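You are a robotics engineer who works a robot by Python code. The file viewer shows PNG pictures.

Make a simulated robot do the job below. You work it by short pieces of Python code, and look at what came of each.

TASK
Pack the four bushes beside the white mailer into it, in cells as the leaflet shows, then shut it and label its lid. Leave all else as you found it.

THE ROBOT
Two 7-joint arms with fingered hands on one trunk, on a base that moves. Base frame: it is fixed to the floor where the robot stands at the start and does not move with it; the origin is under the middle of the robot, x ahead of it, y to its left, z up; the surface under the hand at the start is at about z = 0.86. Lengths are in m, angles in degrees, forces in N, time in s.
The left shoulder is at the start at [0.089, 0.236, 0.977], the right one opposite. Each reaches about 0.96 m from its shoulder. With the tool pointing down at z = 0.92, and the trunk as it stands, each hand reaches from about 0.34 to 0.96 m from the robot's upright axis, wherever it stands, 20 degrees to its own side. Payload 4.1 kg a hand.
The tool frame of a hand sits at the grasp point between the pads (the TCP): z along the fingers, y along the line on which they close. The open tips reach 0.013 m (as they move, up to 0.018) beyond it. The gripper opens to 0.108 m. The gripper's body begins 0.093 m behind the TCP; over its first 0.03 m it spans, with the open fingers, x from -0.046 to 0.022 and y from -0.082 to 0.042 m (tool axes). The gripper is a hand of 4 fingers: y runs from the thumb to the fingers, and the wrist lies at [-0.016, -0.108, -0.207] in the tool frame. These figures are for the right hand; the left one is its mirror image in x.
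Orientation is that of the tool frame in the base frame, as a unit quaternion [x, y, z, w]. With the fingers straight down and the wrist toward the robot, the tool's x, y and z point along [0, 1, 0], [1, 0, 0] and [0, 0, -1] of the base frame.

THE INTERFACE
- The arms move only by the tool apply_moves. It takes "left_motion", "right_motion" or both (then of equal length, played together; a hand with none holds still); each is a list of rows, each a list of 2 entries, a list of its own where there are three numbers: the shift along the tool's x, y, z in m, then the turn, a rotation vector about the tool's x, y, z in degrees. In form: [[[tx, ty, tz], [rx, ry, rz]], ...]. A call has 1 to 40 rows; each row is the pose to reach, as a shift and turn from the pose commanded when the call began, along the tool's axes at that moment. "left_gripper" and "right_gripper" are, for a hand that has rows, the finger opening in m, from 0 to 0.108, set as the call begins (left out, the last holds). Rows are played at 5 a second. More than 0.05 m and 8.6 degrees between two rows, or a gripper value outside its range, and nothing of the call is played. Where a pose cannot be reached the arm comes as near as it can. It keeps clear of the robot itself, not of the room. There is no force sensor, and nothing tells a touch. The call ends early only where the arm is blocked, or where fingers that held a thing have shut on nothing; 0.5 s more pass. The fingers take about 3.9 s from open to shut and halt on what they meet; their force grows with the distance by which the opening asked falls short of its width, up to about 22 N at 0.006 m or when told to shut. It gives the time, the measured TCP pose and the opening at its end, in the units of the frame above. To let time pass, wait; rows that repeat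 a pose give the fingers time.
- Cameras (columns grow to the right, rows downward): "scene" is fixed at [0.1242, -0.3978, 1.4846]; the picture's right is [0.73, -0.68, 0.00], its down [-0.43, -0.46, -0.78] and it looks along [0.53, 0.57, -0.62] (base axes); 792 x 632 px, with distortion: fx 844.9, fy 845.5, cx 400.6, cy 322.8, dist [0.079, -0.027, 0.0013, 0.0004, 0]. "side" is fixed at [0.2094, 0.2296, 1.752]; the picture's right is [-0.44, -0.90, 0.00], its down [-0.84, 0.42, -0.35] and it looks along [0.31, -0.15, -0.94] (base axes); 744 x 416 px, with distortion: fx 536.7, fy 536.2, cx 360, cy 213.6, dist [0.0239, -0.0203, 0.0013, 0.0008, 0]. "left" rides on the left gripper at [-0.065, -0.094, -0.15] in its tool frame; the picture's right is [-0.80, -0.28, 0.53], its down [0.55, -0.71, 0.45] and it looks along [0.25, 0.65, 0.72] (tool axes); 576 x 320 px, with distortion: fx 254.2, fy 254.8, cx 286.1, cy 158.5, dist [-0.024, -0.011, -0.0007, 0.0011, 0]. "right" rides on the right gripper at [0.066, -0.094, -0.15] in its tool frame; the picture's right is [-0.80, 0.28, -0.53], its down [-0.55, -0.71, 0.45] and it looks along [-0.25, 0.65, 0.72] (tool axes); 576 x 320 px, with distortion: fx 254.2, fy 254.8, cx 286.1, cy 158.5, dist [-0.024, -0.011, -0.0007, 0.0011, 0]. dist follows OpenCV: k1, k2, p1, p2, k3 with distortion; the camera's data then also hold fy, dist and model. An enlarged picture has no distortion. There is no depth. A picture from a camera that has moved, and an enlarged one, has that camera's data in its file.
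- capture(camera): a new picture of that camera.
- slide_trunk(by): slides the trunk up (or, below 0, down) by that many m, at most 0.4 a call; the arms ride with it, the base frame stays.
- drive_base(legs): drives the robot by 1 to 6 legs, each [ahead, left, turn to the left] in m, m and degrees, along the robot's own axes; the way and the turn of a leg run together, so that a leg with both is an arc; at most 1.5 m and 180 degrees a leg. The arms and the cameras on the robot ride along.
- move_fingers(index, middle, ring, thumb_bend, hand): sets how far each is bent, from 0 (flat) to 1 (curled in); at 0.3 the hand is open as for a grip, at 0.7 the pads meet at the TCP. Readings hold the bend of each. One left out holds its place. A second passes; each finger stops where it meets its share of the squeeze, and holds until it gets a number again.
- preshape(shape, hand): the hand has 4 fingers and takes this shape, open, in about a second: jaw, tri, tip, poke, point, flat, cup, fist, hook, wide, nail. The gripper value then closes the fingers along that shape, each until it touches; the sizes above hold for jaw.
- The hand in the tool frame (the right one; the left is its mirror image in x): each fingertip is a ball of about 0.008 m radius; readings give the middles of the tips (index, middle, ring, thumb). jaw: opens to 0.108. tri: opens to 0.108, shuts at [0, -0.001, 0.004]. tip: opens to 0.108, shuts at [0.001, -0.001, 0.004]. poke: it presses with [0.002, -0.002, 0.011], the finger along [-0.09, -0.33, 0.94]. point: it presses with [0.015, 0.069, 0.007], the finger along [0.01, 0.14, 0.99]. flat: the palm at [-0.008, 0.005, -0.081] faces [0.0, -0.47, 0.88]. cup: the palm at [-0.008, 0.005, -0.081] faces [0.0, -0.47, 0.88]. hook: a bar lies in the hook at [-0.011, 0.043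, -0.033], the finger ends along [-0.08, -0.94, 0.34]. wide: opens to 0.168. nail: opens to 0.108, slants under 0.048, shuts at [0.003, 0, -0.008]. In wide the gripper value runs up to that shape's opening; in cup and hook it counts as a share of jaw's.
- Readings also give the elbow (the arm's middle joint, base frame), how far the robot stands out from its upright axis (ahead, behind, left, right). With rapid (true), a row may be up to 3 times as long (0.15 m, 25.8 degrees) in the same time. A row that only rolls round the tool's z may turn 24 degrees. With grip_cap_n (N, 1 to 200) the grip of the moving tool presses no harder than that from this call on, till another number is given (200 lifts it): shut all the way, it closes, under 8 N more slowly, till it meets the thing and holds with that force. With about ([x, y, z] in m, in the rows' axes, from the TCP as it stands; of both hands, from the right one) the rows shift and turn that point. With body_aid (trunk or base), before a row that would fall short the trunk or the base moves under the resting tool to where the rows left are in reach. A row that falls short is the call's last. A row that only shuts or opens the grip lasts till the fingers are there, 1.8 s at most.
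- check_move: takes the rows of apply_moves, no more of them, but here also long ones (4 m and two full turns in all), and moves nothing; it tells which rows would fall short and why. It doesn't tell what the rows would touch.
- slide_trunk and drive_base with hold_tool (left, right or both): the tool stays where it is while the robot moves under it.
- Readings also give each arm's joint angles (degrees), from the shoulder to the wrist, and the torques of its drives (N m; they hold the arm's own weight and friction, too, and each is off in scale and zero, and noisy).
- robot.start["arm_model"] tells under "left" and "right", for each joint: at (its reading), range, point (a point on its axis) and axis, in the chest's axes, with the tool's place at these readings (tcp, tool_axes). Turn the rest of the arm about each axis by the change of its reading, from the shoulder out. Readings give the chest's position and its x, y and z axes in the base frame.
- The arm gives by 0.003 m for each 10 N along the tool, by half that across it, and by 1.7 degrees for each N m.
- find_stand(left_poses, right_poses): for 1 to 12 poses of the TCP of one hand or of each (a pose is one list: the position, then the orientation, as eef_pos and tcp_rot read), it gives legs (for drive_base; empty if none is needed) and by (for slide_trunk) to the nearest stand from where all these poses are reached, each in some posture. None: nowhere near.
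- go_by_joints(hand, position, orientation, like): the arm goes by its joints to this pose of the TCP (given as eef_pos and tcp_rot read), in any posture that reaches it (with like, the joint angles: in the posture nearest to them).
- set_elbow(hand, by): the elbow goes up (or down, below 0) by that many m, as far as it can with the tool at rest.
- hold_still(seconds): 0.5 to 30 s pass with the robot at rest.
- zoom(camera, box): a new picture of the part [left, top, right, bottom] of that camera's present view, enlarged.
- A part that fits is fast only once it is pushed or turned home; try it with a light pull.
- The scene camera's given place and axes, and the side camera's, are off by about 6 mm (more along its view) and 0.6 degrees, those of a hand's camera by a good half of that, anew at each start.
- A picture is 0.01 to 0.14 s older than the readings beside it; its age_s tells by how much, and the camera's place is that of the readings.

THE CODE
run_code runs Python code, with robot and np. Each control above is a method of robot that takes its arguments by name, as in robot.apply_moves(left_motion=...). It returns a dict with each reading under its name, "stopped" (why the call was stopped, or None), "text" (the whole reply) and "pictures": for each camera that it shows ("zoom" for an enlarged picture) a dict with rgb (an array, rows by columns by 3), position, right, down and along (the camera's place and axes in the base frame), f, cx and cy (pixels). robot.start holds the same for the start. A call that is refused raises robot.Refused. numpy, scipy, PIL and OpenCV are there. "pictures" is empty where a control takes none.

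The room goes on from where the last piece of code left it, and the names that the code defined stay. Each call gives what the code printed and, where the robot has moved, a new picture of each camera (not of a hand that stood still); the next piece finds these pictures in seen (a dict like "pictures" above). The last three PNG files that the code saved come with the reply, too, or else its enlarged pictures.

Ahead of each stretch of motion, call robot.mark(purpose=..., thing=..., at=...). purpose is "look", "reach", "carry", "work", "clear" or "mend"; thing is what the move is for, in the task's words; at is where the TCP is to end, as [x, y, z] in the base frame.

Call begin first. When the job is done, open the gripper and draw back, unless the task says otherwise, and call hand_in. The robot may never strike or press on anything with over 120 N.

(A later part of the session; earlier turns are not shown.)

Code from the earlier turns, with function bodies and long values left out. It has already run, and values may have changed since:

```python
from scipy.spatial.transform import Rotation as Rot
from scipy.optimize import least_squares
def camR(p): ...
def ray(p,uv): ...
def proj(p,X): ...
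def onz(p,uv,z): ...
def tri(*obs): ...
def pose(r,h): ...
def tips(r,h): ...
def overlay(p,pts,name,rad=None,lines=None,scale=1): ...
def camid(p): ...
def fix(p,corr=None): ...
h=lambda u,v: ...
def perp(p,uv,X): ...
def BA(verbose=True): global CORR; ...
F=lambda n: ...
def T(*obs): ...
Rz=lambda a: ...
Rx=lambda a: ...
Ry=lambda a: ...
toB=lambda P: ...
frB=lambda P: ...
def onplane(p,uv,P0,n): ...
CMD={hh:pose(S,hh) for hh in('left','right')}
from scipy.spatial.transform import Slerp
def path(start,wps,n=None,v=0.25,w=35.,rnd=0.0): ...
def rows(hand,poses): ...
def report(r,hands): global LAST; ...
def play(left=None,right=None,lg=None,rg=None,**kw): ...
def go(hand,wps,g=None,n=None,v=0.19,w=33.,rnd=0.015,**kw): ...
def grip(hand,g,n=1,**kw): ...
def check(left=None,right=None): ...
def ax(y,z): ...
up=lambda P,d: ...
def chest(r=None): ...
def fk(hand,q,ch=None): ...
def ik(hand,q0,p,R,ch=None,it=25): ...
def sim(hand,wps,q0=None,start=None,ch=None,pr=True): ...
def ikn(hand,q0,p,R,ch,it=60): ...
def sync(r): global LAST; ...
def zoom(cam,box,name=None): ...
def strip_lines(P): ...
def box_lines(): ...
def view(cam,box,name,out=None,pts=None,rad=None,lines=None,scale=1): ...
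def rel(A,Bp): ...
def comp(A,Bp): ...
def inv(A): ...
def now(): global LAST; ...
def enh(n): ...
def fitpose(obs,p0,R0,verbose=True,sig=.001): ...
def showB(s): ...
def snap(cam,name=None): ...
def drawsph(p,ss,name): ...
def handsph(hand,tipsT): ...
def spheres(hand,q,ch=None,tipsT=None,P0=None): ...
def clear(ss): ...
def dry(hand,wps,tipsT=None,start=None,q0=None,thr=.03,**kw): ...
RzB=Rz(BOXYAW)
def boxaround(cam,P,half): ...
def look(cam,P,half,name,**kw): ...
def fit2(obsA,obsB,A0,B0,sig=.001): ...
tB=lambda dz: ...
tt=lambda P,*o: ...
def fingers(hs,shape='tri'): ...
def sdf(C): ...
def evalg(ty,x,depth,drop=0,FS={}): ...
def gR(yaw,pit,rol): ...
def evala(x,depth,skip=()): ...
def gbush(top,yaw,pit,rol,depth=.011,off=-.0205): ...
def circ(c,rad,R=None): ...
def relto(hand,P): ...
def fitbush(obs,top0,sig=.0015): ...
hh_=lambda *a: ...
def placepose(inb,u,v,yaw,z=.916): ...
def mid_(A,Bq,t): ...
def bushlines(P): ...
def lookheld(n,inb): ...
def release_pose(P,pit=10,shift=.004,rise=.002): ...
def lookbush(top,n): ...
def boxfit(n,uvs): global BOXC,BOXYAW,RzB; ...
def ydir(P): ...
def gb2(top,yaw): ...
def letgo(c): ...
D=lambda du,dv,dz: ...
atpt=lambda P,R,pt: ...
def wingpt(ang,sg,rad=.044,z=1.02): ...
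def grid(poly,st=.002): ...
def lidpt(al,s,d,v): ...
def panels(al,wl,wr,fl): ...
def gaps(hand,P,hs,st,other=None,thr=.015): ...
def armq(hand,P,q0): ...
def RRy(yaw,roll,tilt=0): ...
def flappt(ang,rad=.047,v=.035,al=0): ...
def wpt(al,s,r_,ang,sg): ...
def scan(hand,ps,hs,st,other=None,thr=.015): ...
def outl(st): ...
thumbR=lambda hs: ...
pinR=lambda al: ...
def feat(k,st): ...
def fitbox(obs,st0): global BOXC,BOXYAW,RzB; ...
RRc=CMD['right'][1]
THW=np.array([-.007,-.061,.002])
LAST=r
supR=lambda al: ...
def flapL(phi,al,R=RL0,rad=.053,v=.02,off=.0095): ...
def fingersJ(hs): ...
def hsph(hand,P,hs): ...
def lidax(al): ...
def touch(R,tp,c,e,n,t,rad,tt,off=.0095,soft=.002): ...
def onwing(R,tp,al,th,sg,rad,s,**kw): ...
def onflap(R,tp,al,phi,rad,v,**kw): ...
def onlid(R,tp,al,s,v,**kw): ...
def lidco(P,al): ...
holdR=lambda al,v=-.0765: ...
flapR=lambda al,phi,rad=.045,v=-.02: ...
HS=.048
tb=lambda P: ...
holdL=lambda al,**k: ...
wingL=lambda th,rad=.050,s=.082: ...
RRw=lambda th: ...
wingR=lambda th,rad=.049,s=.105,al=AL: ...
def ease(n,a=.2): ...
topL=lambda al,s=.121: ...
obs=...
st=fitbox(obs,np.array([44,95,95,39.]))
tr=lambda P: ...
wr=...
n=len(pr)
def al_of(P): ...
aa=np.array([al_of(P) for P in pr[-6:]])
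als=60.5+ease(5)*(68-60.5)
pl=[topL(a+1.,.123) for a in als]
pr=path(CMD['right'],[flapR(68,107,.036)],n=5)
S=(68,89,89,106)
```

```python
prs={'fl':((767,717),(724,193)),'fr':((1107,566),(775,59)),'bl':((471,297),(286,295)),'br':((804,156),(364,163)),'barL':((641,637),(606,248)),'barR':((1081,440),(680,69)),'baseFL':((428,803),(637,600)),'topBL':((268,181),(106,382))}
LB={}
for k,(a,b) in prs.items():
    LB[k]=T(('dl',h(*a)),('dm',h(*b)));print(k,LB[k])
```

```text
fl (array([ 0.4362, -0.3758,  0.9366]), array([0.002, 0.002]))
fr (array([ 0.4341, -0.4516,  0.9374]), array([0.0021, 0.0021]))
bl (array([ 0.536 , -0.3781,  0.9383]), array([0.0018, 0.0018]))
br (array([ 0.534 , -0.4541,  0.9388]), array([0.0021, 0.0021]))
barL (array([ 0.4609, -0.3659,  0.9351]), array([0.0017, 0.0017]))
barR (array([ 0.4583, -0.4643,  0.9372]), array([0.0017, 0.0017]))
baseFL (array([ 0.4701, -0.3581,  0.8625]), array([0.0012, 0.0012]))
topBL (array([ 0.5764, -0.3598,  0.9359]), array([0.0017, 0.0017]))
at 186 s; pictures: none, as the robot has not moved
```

```python
LBF=(LB['fl'][0]+LB['fr'][0])/2;LBB=(LB['bl'][0]+LB['br'][0])/2;lyaw=np.degrees(np.arctan2(*(LBB-LBF)[[1,0]]));print(LBF,lyaw)
RG=Rz(lyaw)*ax([0,0,-1],[1,0,0]);ex=Rz(lyaw).apply([1,0,0])
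PG=np.r_[(LBF+ex*.007)[:2],.9372]
c=CMD['right'];sg_=Slerp([0,1],Rot.concatenate([c[1],RG]))
wr=[(c[0]+RzB.apply([-.028,-.022,.012]),c[1]),(np.array([.395,-.12,.985]),sg_(.35)),(np.array([.385,-.36,.955]),sg_(.95)),(PG-ex*.04,RG)]
qs=sim('right',wr+[(PG,RG)])
dry('right',wr)
RP=RzB*Ry(14)*ax([0,0,-1],[1,0,0]);print((RzB.inv()*RP).as_matrix().T.round(2))
sim('right',[(PG+[-.02,0,.05],RG),(frB([-.04,0,.99]),RP),(frB([-.04,0,.955]),RP)],q0=qs[-1],start=(PG,RG))
pr=path(c,wr,v=.19,w=33,rnd=.02);print(len(pr))
scan('right',path(c,wr,n=40,rnd=.02)[2:],lambda i:max(.023,.061-i*.0016),(68,89,89,100),thr=.03)
print([round(float(hsph('right',P,max(.023,.061-i*.002))[0][:,2].min()),3) for i,P in enumerate(pr)])
check(right=pr)
```

```text
[ 0.4352 -0.4137  0.937 ] -1.3470156430487215
right [0.405 0.02  0.954] [  30.   51.  -31.  130. -152.   55.  -50.] err 0.0 elbow [ 0.02 -0.35  0.95] wrist [ 0.21 -0.08  1.03]
right [ 0.395 -0.12   0.985] [  15.   58.  -10.  129. -141.   54.  -29.] err 0.0001 elbow [-0.07 -0.38  0.96] wrist [ 0.18 -0.18  1.05]
right [ 0.385 -0.36   0.955] [   3.   57.   11.  109. -119.   57.   -4.] err 0.0 elbow [-0.14 -0.38  0.95] wrist [ 0.18 -0.34  1.06]
right [ 0.402 -0.413  0.937] [   5.   56.   11.   98. -115.   56.  -10.] err 0.0 elbow [-0.12 -0.38  0.95] wrist [ 0.2  -0.39  1.05]
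right [ 0.442 -0.414  0.937] [  12.   55.    7.   92. -117.   56.  -10.] err 0.0 elbow [-0.08 -0.37  0.95] wrist [ 0.24 -0.39  1.05]
right q [   5.   56.   11.   98. -115.   56.  -10.] ikerr 0.0002 elbow [-0.12 -0.38  0.95] {'wallF': (0.011, 'sph', 38, 'row', 0), 'wallR': (0.0107, 'sph', 17, 'row', 0), 'table': (0.0091, 'sph', 31, 'row', 39)}
[[-0.   -1.   -0.  ]
 [-0.24  0.   -0.97]
 [ 0.97 -0.   -0.24]]
right [ 0.422 -0.414  0.987] [  12.   59.   10.   97. -114.   61.   -7.] err 0.0001 elbow [-0.09 -0.39  0.97] wrist [ 0.22 -0.39  1.1 ]
right [0.408 0.108 0.99 ] [  52.   20.  -34.  125. -147.  112.   47.] err 0.0002 elbow [ 0.2  -0.18  0.95] wrist [0.23 0.1  1.15]
right [0.408 0.108 0.955] [  48.   21.  -37.  125. -150.  108.   47.] err 0.0 elbow [ 0.18 -0.19  0.93] wrist [0.23 0.1  1.11]
23
right 38 {'lid': (27.3, 'thumb0', 0), 'flap': (4.6, 'thumb0', 0), 'wallF': (15.5, 'thumb0', 0), 'wallR': (21.6, 'mid0', 0)}
[0.901, 0.905, 0.91, 0.915, 0.918, 0.921, 0.925, 0.929, 0.933, 0.932, 0.929, 0.925, 0.922, 0.92, 0.918, 0.916, 0.915, 0.915, 0.914, 0.909, 0.905, 0.902, 0.901]
every row is in reach
right fingertips at the last pose, as now bent (base frame): [[0.408, -0.421, 0.88], [0.407, -0.403, 0.876], [0.404, -0.386, 0.875], [0.405, -0.406, 0.997]]
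at 186 s; pictures: scene, side
```

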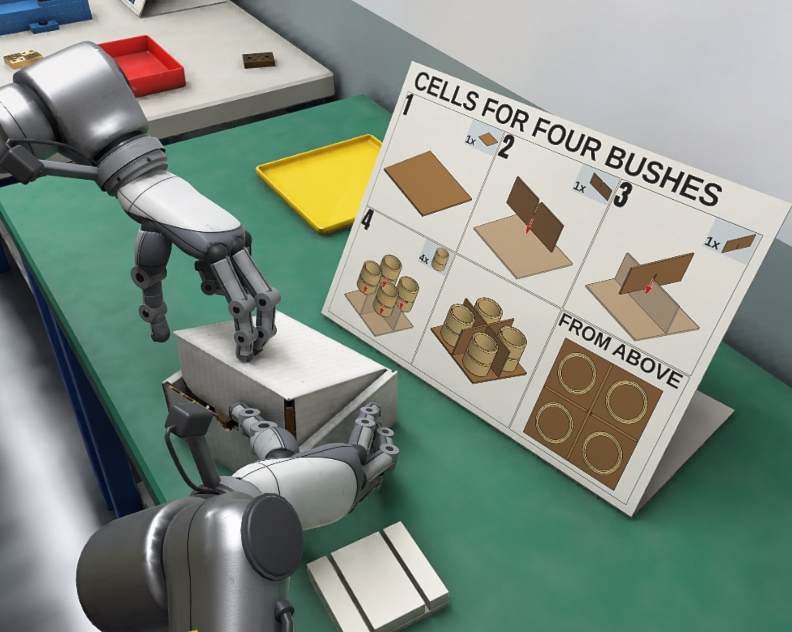

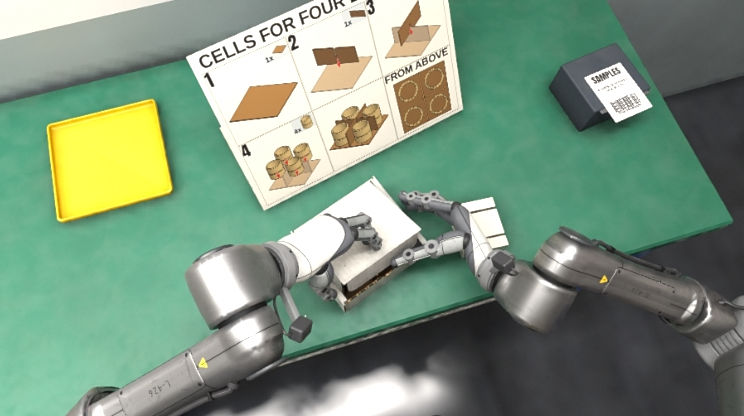

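```python
for yo in (0,12,25):
  for tl in (8,14,22):
    Rg=Rz(lyaw+yo)*ax([0,0,-1],[1,0,0]);Rp=RzB*Ry(tl)*Rz(yo)*ax([0,0,-1],[1,0,0])
    q=sim('right',[(PG,Rg),(PG+[-.02,0,.05],Rg),(frB([-.04,0,.985]),Rp),(frB([-.04,0,.955]),Rp),(frB([-.075,0,.962]),Rp)],q0=qs[-1],start=(PG,RG),pr=False)
    print(yo,tl,q[0].round(0),q[2].round(0),q[4].round(0))
```

```text
0 8 [  12.   55.    7.   92. -117.   56.  -10.] [  47.   19.  -35.  128. -155.  109.   44.] [  43.   21.  -37.  134. -157.  110.   46.]
0 14 [  12.   55.    7.   92. -117.   56.  -10.] [  51.   20.  -34.  125. -148.  112.   47.] [  47.   21.  -37.  131. -150.  113.   49.]
0 22 [  12.   55.    7.   92. -117.   56.  -10.] [  56.   20.  -34.  119. -139.  115.   49.] [  53.   22.  -38.  125. -139.  115.   53.]
12 8 [  13.   55.    7.   84. -101.   58.  -32.] [  46.   26.  -32.  128. -143.   97.   36.] [  41.   27.  -34.  133. -145.   97.   38.]
12 14 [  13.   55.    7.   84. -101.   58.  -32.] [  50.   26.  -33.  124. -137.  100.   39.] [  46.   28.  -34.  130. -138.  101.   41.]
12 22 [  13.   55.    7.   84. -101.   58.  -32.] [  54.   26.  -34.  119. -128.  103.   41.] [  50.   28.  -35.  125. -130.  104.   44.]
25 8 [ 17.  55.   7.  74. -90.  66. -52.] [  43.   31.  -30.  124. -130.   86.   23.] [  39.   33.  -31.  130. -132.   85.   25.]
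25 14 [ 17.  55.   7.  74. -90.  66. -52.] [  47.   32.  -31.  121. -125.   89.   26.] [  43.   33.  -32.  127. -126.   88.   28.]
25 22 [ 17.  55.   7.  74. -90.  66. -52.] [  52.   32.  -32.  116. -117.   92.   29.] [  48.   33.  -33.  122. -119.   92.   31.]
at 186 s; pictures: none, as the robot has not moved
```

```python
YO=12
RG=Rz(lyaw+YO)*ax([0,0,-1],[1,0,0]);PG=np.r_[(LBF+ex*.0065)[:2],.9372]+Rz(lyaw).apply([0,-.002,0])
c=CMD['right'];sg_=Slerp([0,1],Rot.concatenate([c[1],RG]))
wr=[(c[0]+RzB.apply([-.028,-.022,.012]),c[1]),(np.array([.395,-.12,.985]),sg_(.35)),(np.array([.385,-.36,.955]),sg_(.95)),(PG-ex*.035,RG)]
pr=path(c,wr,v=.19,w=33,rnd=.015);n=len(pr)
FL2=np.array(LAST['left_fingertips'])[:2]
pl=[CMD['left']]*4+[topL(a,.123) for a in 69+ease(6)*(78-69)];pl+=[pl[-1]]*(n-len(pl))
robot.mark(purpose='reach',thing='label',at=[float(x) for x in PG])
r=play(left=pl,right=pr,rg=.026)
S=(77,89,89,97)
look('scene',frB([-0.02,0,.94]),.12,'s0',lines=outl(S)[:1]+box_lines()[:1])
look('left',frB([-0.06,.05,.95]),.06,'a1',scale=2)
look('right',LBF+ex*.02,.06,'dr',scale=2)
print(lidco(tips(LAST,'left'),77),tips(LAST,'right'),LAST['left_joint torques'])
```

```text
t 191.3 left [0.3798 0.1536 0.9744] err mm [0.1 0.6 0.8] deg [-0.23 -0.27 -0.05] w 0.0796 q [52.6, 49.5, -39.7, 133.5, 72.6, -78.2, 39.9]
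t 191.3 right [ 0.4074 -0.4149  0.9367] err mm [ 0.8  0.1 -0.5] deg [ 0.15 -0.33  0.25] w 0.0262 q [5.7, 64.8, 2.0, 88.9, -90.5, 48.3, -31.4]
[[ 0.1315 -0.0073  0.0015]
 [ 0.1133 -0.009   0.0074]
 [ 0.1166 -0.0709  0.0685]
 [ 0.1493 -0.0068  0.0966]] [[ 0.4133 -0.4222  0.9163]
 [ 0.4093 -0.4045  0.9173]
 [ 0.4032 -0.3887  0.9146]
 [ 0.4102 -0.413   0.9584]] [14.86, 7.83, 8.45, 0.64, -1.2, 0.15, 0.04]
at 191 s; pictures: scene, right, left, side, s0.png, a1.png, dr.png
```

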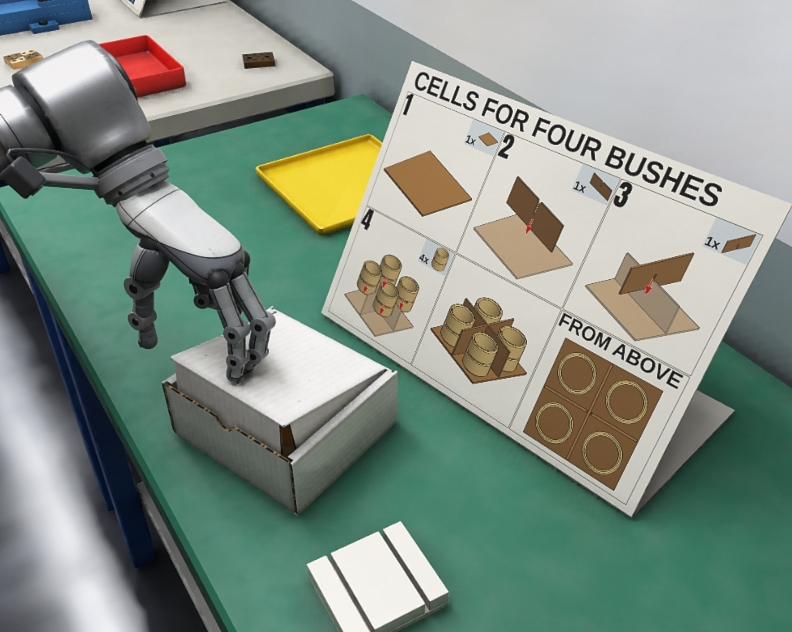

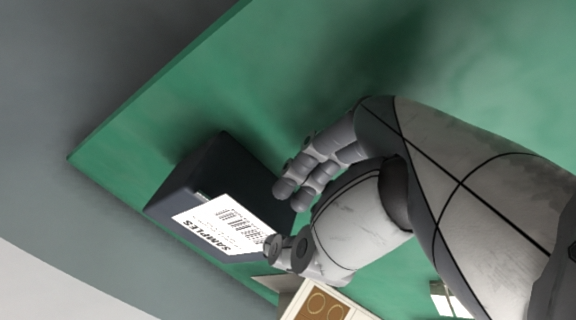

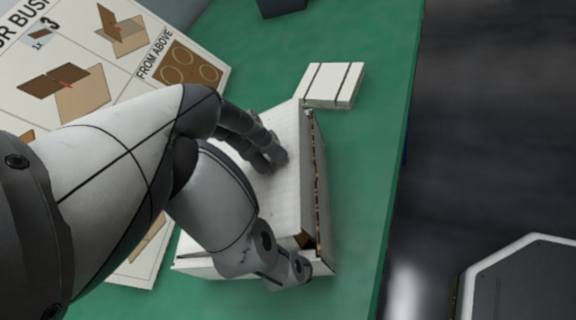

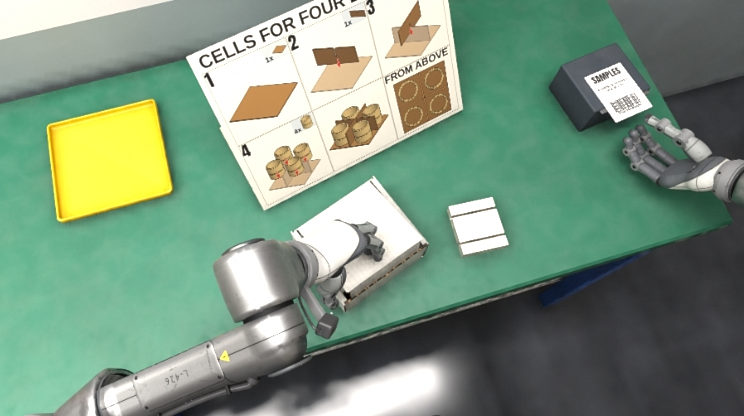

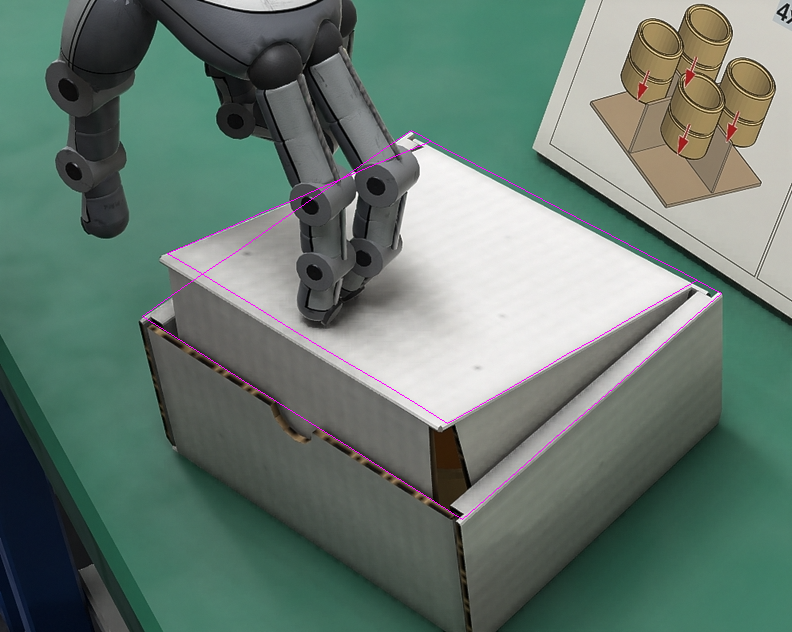

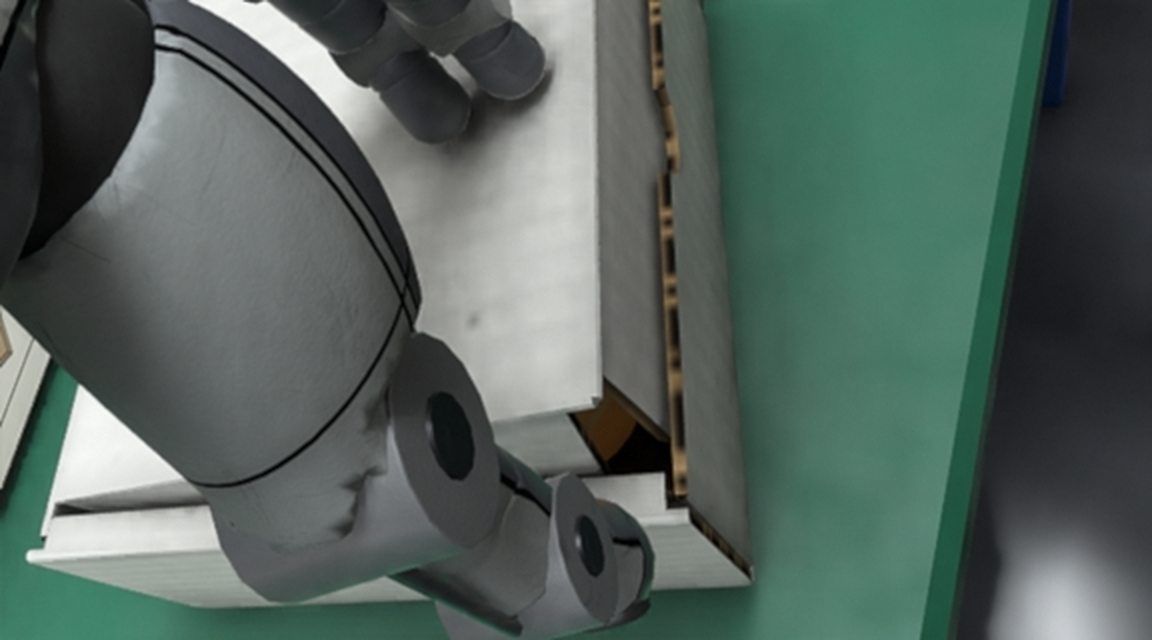

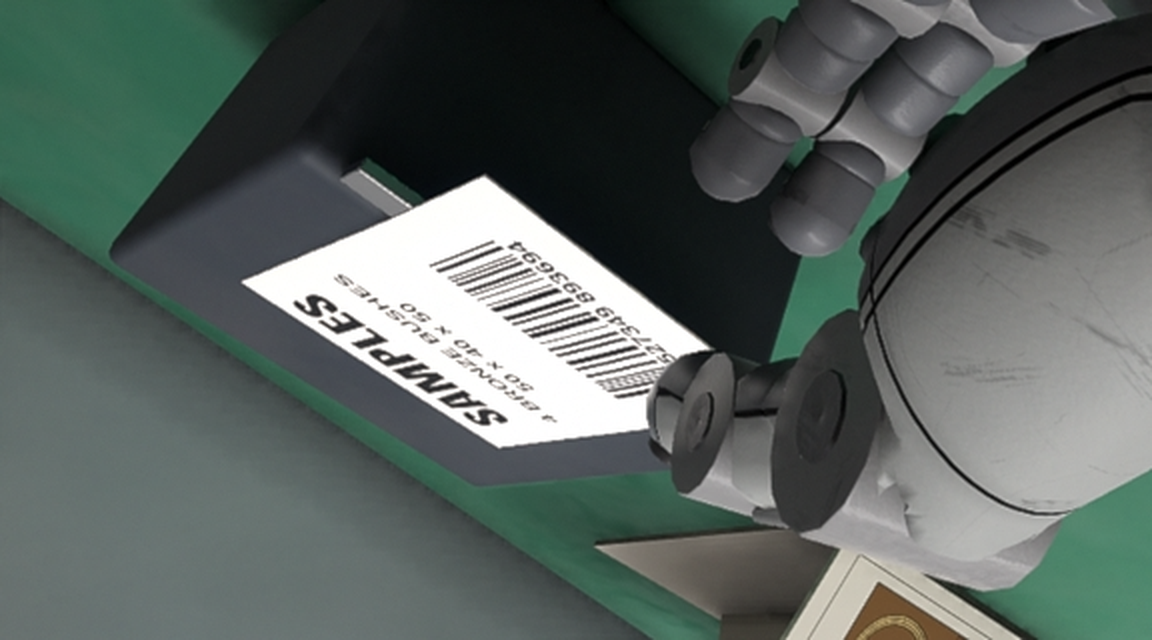

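```python
L2={}
for k,b in {'fr':(485,176),'br':(242,283),'bl':(499,448)}.items():
    L2[k]=T(('dl',h(*prs[k][0])),('dr',h(*b)));print(k,L2[k])
dl_=np.mean([L2[k][0]-LB[k][0] for k in L2],0);print(dl_)
assert np.abs(dl_).max()<.004
PG2=PG+np.r_[dl_[:2],L2['fr'][0][2]-.9372]
pl=[topL(a,.123) for a in 78+ease(8)*(91.3-78)]
pr=path(CMD['right'],[(PG2,RG)],n=8)
robot.mark(purpose='work',thing="mailer's lid",at=[float(x) for x in pl[-1][0]])
r=play(left=pl,right=pr)
look('scene',frB([-0.0,0,.93]),.12,'s1',scale=2)
look('right',LBF+ex*.02,.05,'dr2',scale=2)
look('side',LBF+ex*.0,.06,'t0')
print(toB(tips(LAST,'left')),tips(LAST,'right'),LAST['left_joint torques'])
```

```text
fr (array([ 0.4325, -0.4526,  0.9369]), array([0.0006, 0.0006]))
br (array([ 0.5321, -0.4548,  0.9382]), array([0., 0.]))
bl (array([ 0.5345, -0.3788,  0.9381]), array([0.0003, 0.0003]))
[-0.0017 -0.0008 -0.0004]
t 194.1 left [0.3681 0.1513 0.9482] err mm [0.7 0.4 1. ] deg [-0.01 -0.21 -0.08] w 0.0787 q [49.7, 48.6, -42.0, 135.1, 68.1, -77.3, 40.7]
t 194.1 right [ 0.4397 -0.416   0.9384] err mm [-0.2  0.7  1.5] deg [ 0.08 -0.28  0.31] w 0.0262 q [12.3, 63.3, -1.9, 84.4, -92.0, 49.2, -31.5]
[[-0.0654  0.0012  0.9428]
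 [-0.0489  0.0077  0.9393]
 [-0.0365  0.068   1.0017]
 [-0.0829  0.0964  0.9467]] [[ 0.4456 -0.4233  0.918 ]
 [ 0.4416 -0.4056  0.919 ]
 [ 0.4355 -0.3898  0.9163]
 [ 0.4425 -0.414   0.9601]] [15.89, 7.28, 8.38, 0.81, -1.21, 0.26, 0.08]
at 194 s; pictures: scene, right, left, side, s1.png, dr2.png, t0.png
```

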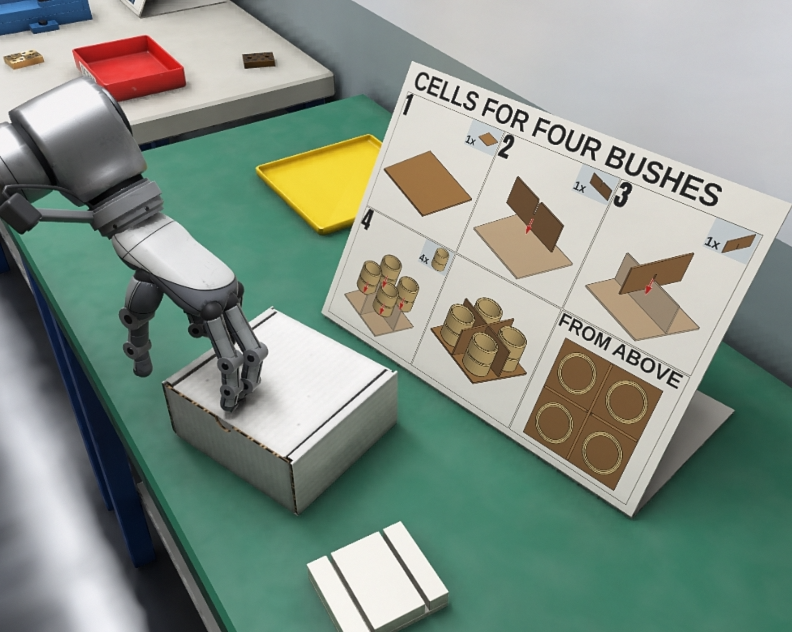

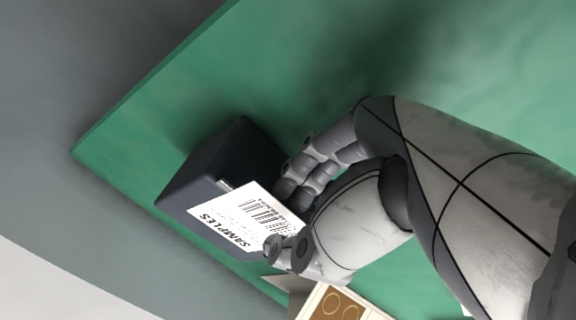

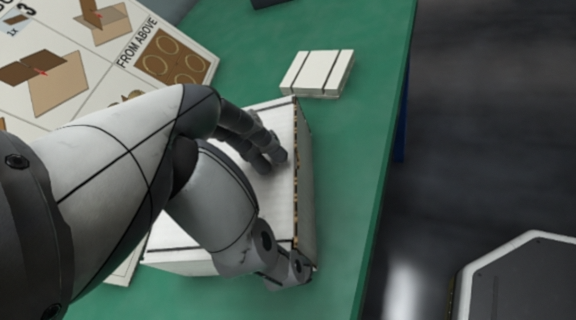

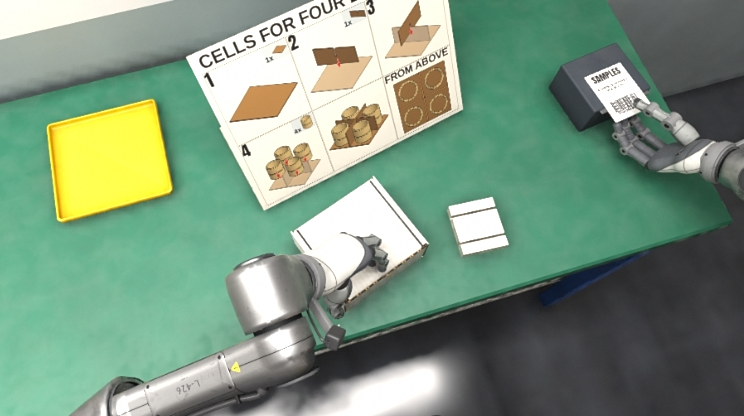

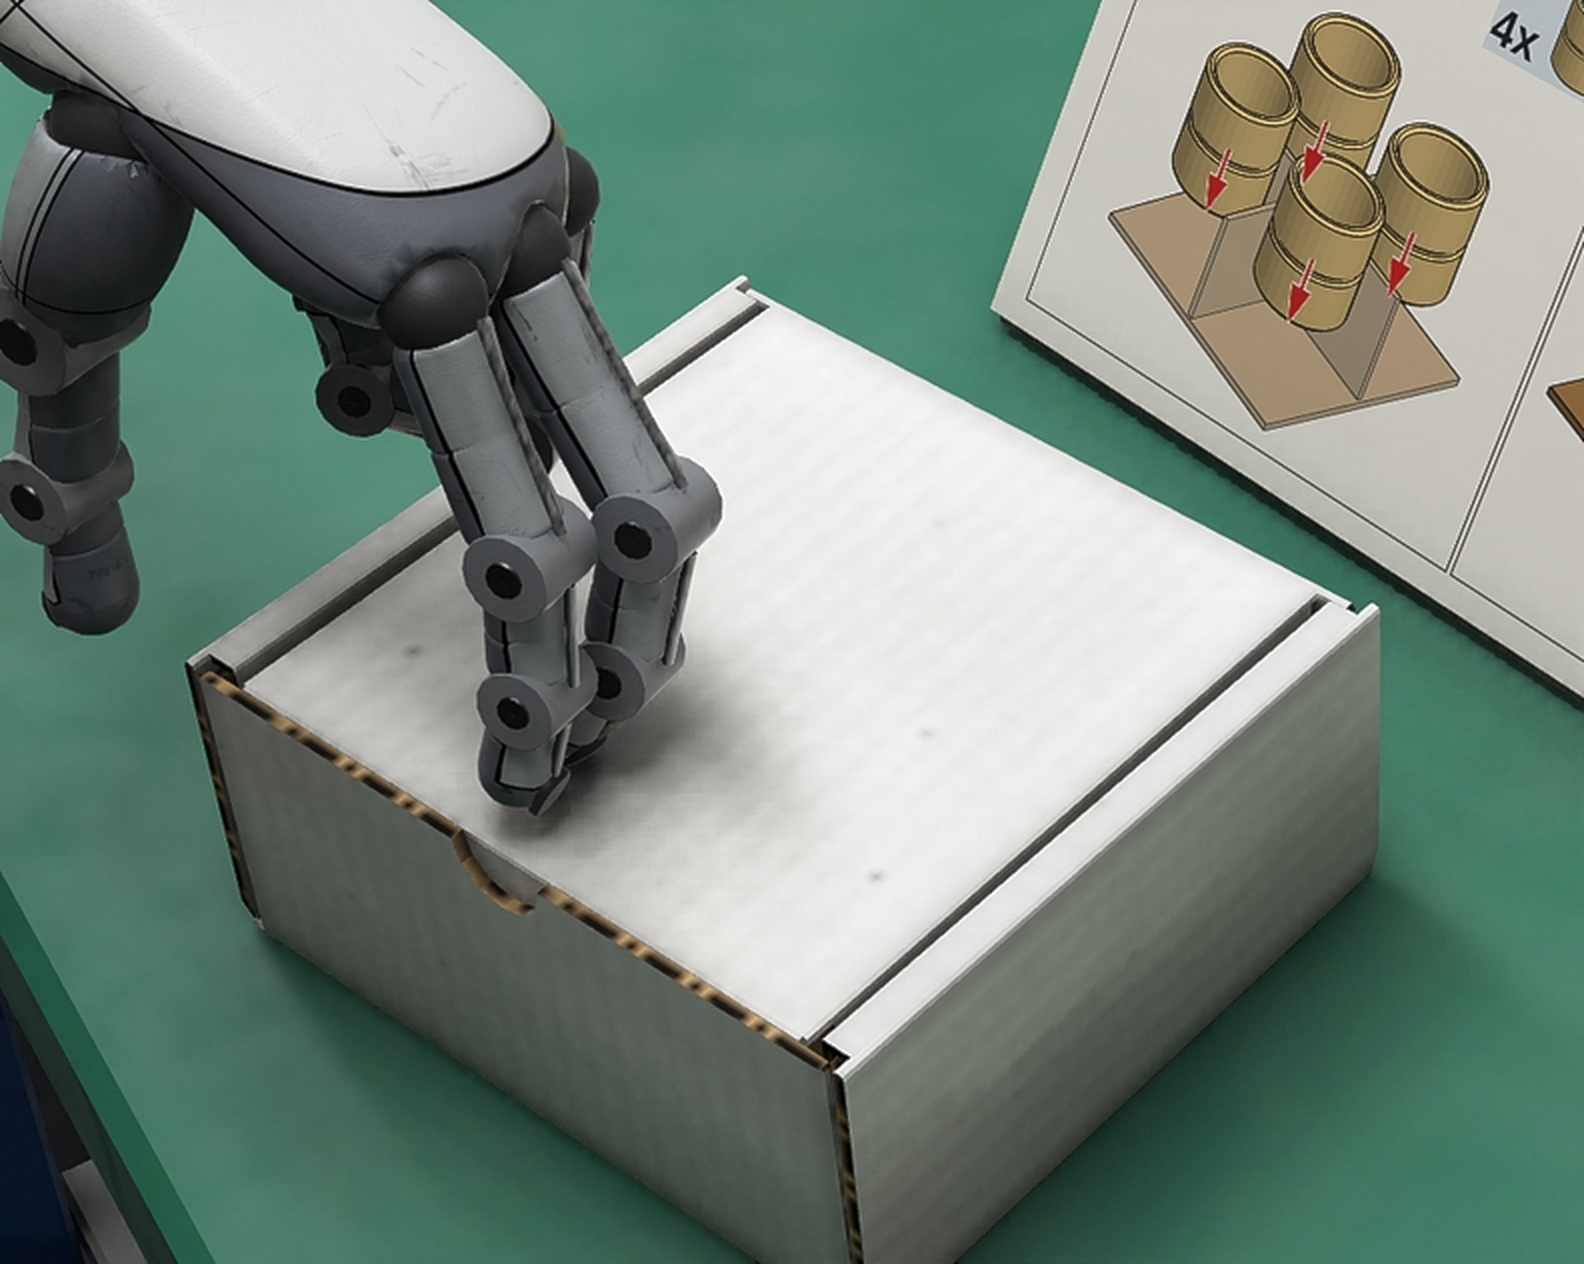

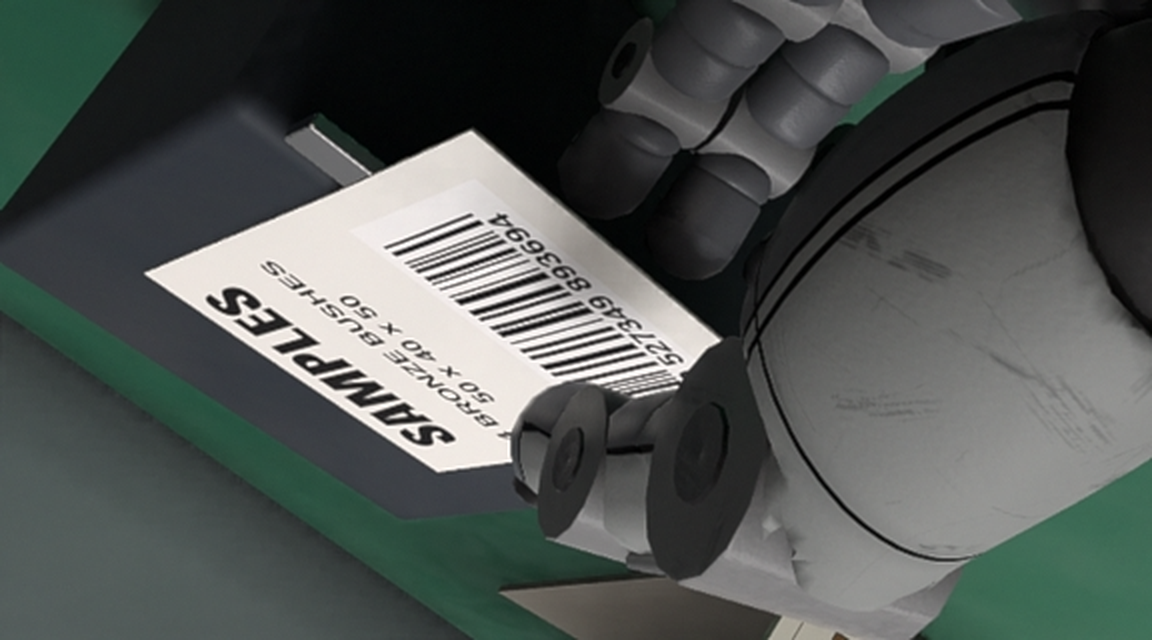

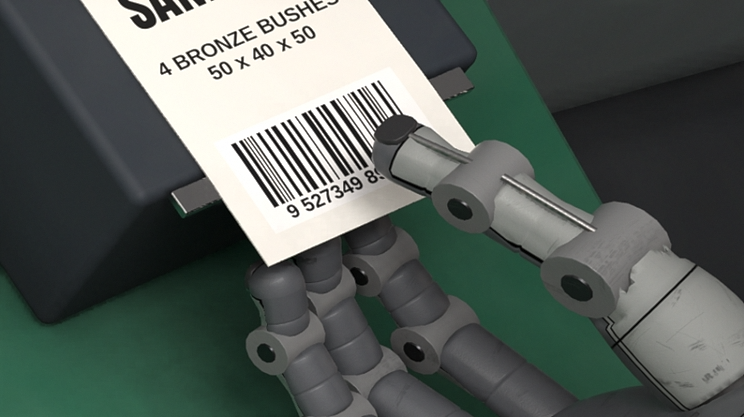

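```python
RLq=RzB*ax(np.array([.17,-.985,0.]),np.array([0,0,-1.]))
c=CMD['left'];WAITL=(frB([.055,.115,.995]),RLq)
sim('left',[WAITL,(frB([.04,0,.946]),RLq),(frB([-.04,0,.946]),RLq)])
pl=path(c,[(c[0]+[0.002,0,.025],c[1]),WAITL],n=10,rnd=.01)
Pg=(PG2+ex*.002+[0,0,-.001],RG)
pr=path(CMD['right'],[Pg],n=2)+[Pg]*8
robot.mark(purpose='reach',thing='label',at=[float(x) for x in Pg[0]])
r=play(left=pl,right=pr,lg=.040,rg=0.)
look('scene',frB([-0.0,0,.93]),.12,'s1',scale=2)
look('right',LBF+ex*.02,.05,'dr2',scale=2)
look('side',LBF+ex*.03,.07,'t0')
print(LAST['left_fingertips'],tips(LAST,'right'),LAST['right_fingertips'])
```

```text
left [0.482 0.238 0.995] [ 53.  59. -35. 122.  81. -74.   8.] err 0.0001 elbow [0.31 0.63 1.08] wrist [0.46 0.35 1.2 ]
left [0.486 0.122 0.946] [ 58.  43. -46. 114.  67. -73.  15.] err 0.0001 elbow [0.35 0.53 1.04] wrist [0.47 0.23 1.15]
left [0.408 0.108 0.946] [ 55.  42. -48. 127.  61. -77.  27.] err 0.0001 elbow [0.34 0.53 1.03] wrist [0.39 0.22 1.15]
t 197.3 left [0.4825 0.2389 0.996 ] err mm [0.7 1.2 1. ] deg [ 0.06 -0.34  0.09] w 0.0385 q [53.1, 58.8, -34.7, 122.5, 81.1, -74.9, 9.0]
t 197.3 right [ 0.4423 -0.4164  0.9364] err mm [0.4 0.3 0.5] deg [ 0.15 -0.33  0.36] w 0.0 q [12.6, 63.1, -2.2, 84.0, -92.0, 49.2, -31.7]
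[[-0.0089, 0.0281, 0.0042], [0.0097, 0.0275, 0.0038], [0.0269, -0.0082, -0.0605], [0.0019, -0.0278, 0.0029]] [[ 0.4472 -0.426   0.9314]
 [ 0.4449 -0.4071  0.9315]
 [ 0.4374 -0.3902  0.9358]
 [ 0.4441 -0.4181  0.9425]] [[0.0104, 0.005, 0.0029], [-0.0086, 0.0049, 0.0043], [-0.0267, 0.0006, 0.0002], [0.002, -0.0061, 0.0015]]
at 197 s; pictures: scene, right, left, side, s1.png, dr2.png, t0.png
```

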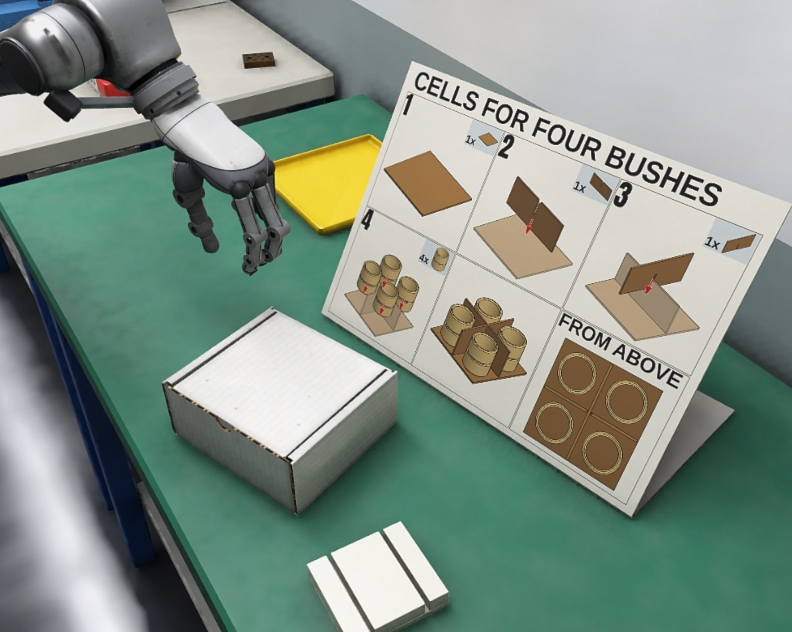

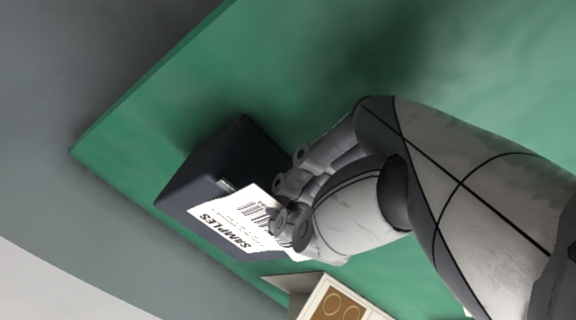

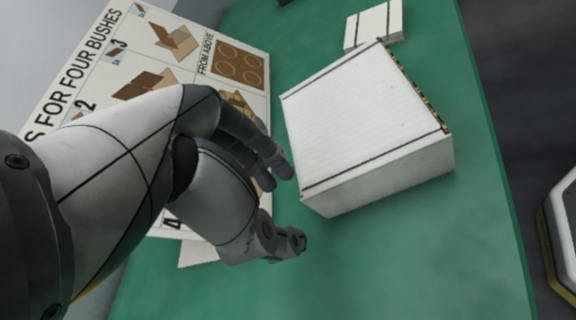

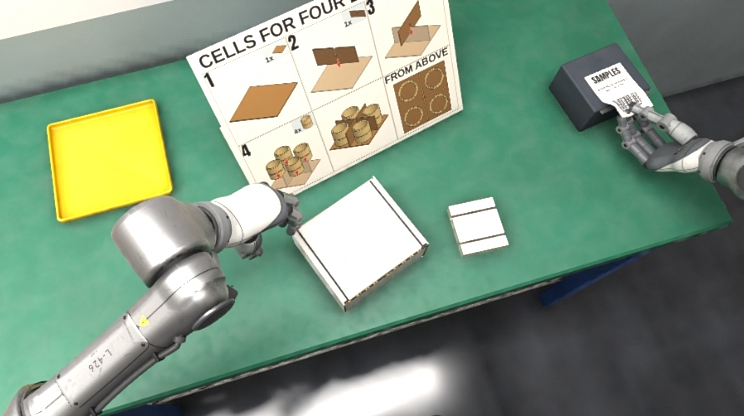

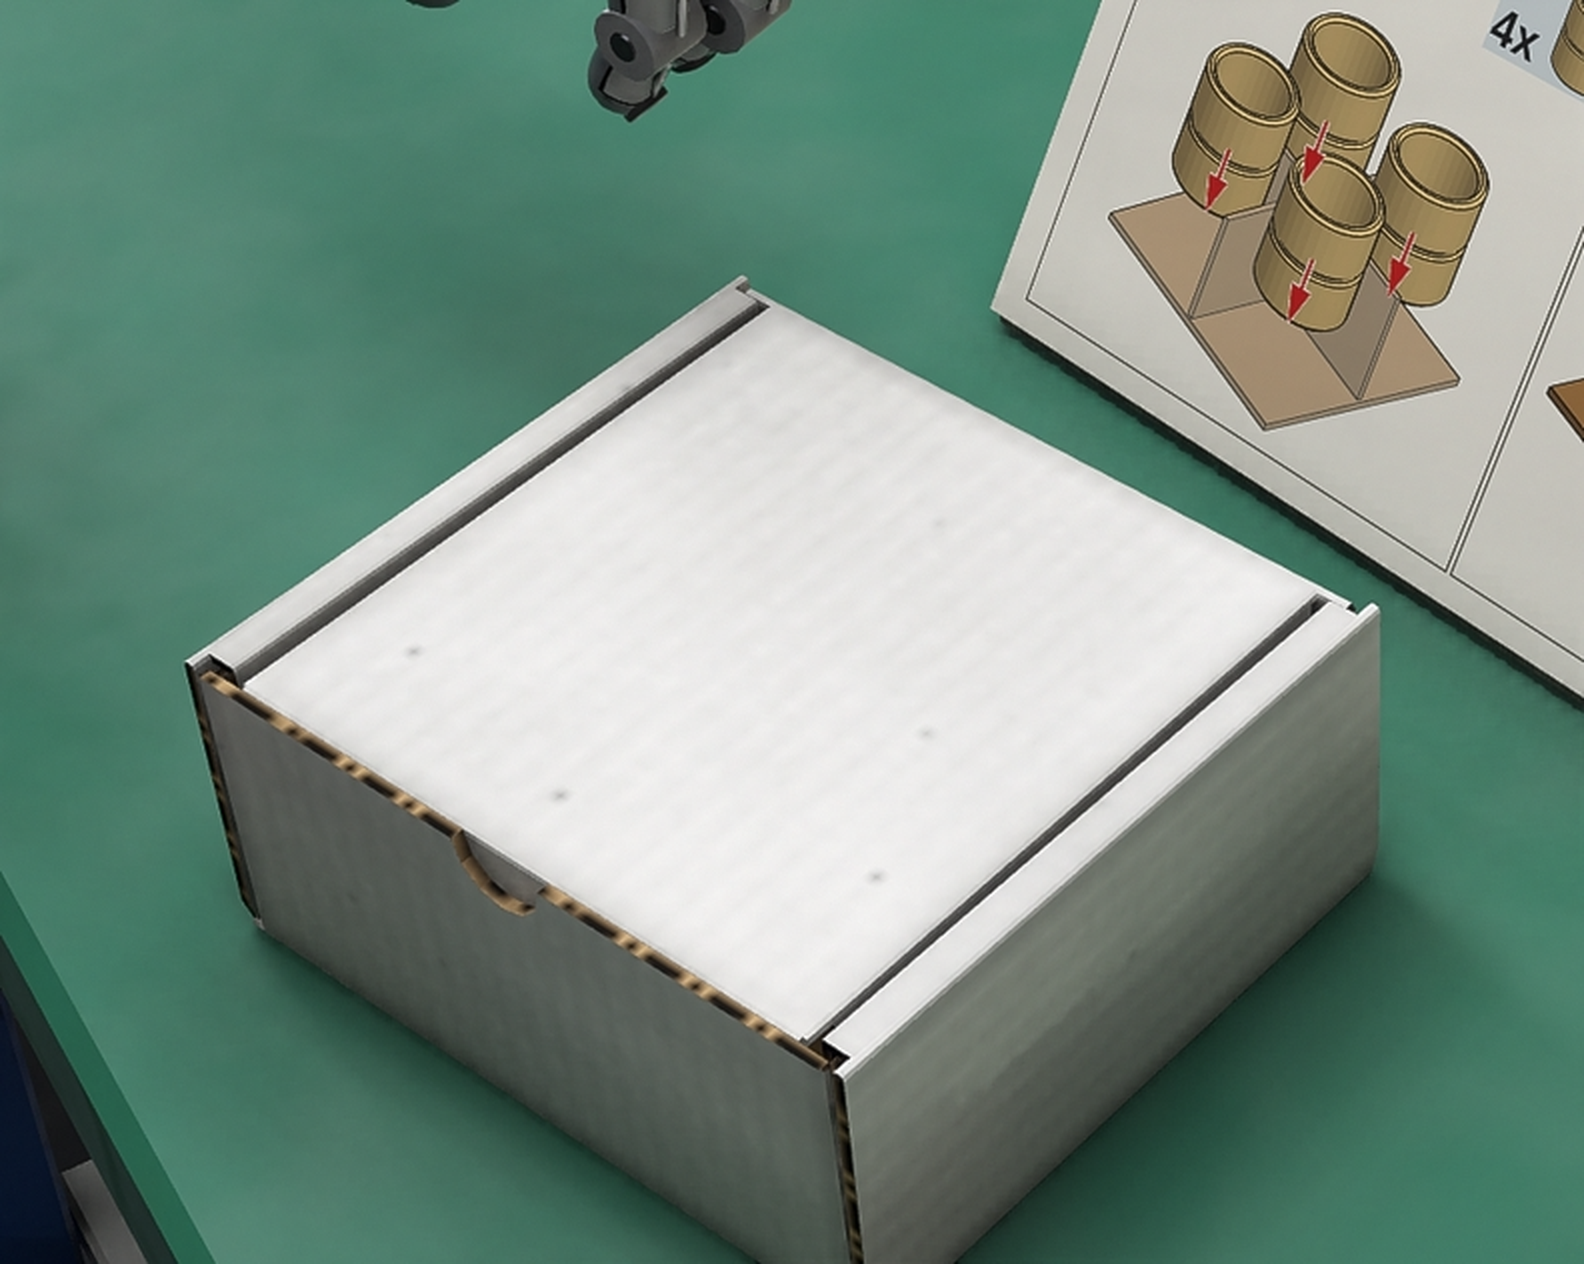

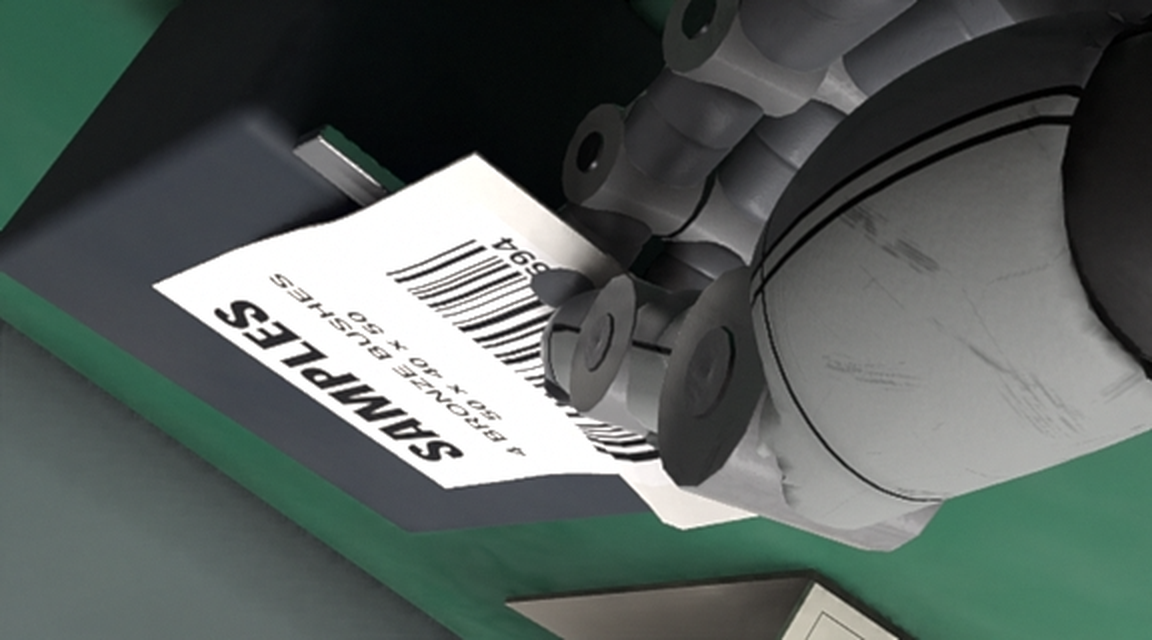

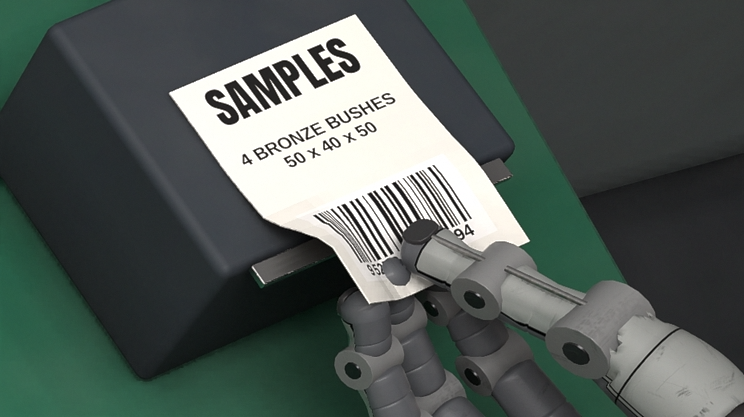

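```python
RGt=Rz(lyaw)*Ry(10)*Rz(YO)*ax([0,0,-1],[1,0,0])
P1=CMD['right'][0]+[-.005,0.005,.062]
robot.mark(purpose='carry',thing='label',at=[float(x) for x in frB([-.04,0,.958])])
r=go('right',[(CMD['right'][0]+[.002,0,.025],Slerp([0,1],Rot.concatenate([RG,RGt]))(.6)),(P1,RGt)],v=.05,rnd=.005)
look('right',P1+ex*.03,.07,'dr2',scale=2)
look('side',P1+ex*.04-[0,0,.02],.08,'t1',scale=2)
print(LAST['right_fingertips'])
```

```text
t 199.6 right [ 0.4369 -0.4133  0.9978] err mm [-0.  -1.6 -0.1] deg [ 0.19  0.07 -0.19] w 0.0 q [21.6, 71.6, -5.3, 85.4, -91.9, 63.4, -19.7]
[[0.0101, 0.0054, 0.004], [-0.0141, 0.0042, 0.004], [-0.0274, -0.0007, 0.0002], [0.002, -0.0061, 0.0015]]
at 200 s; pictures: scene, right, side, dr2.png, t1.png
```

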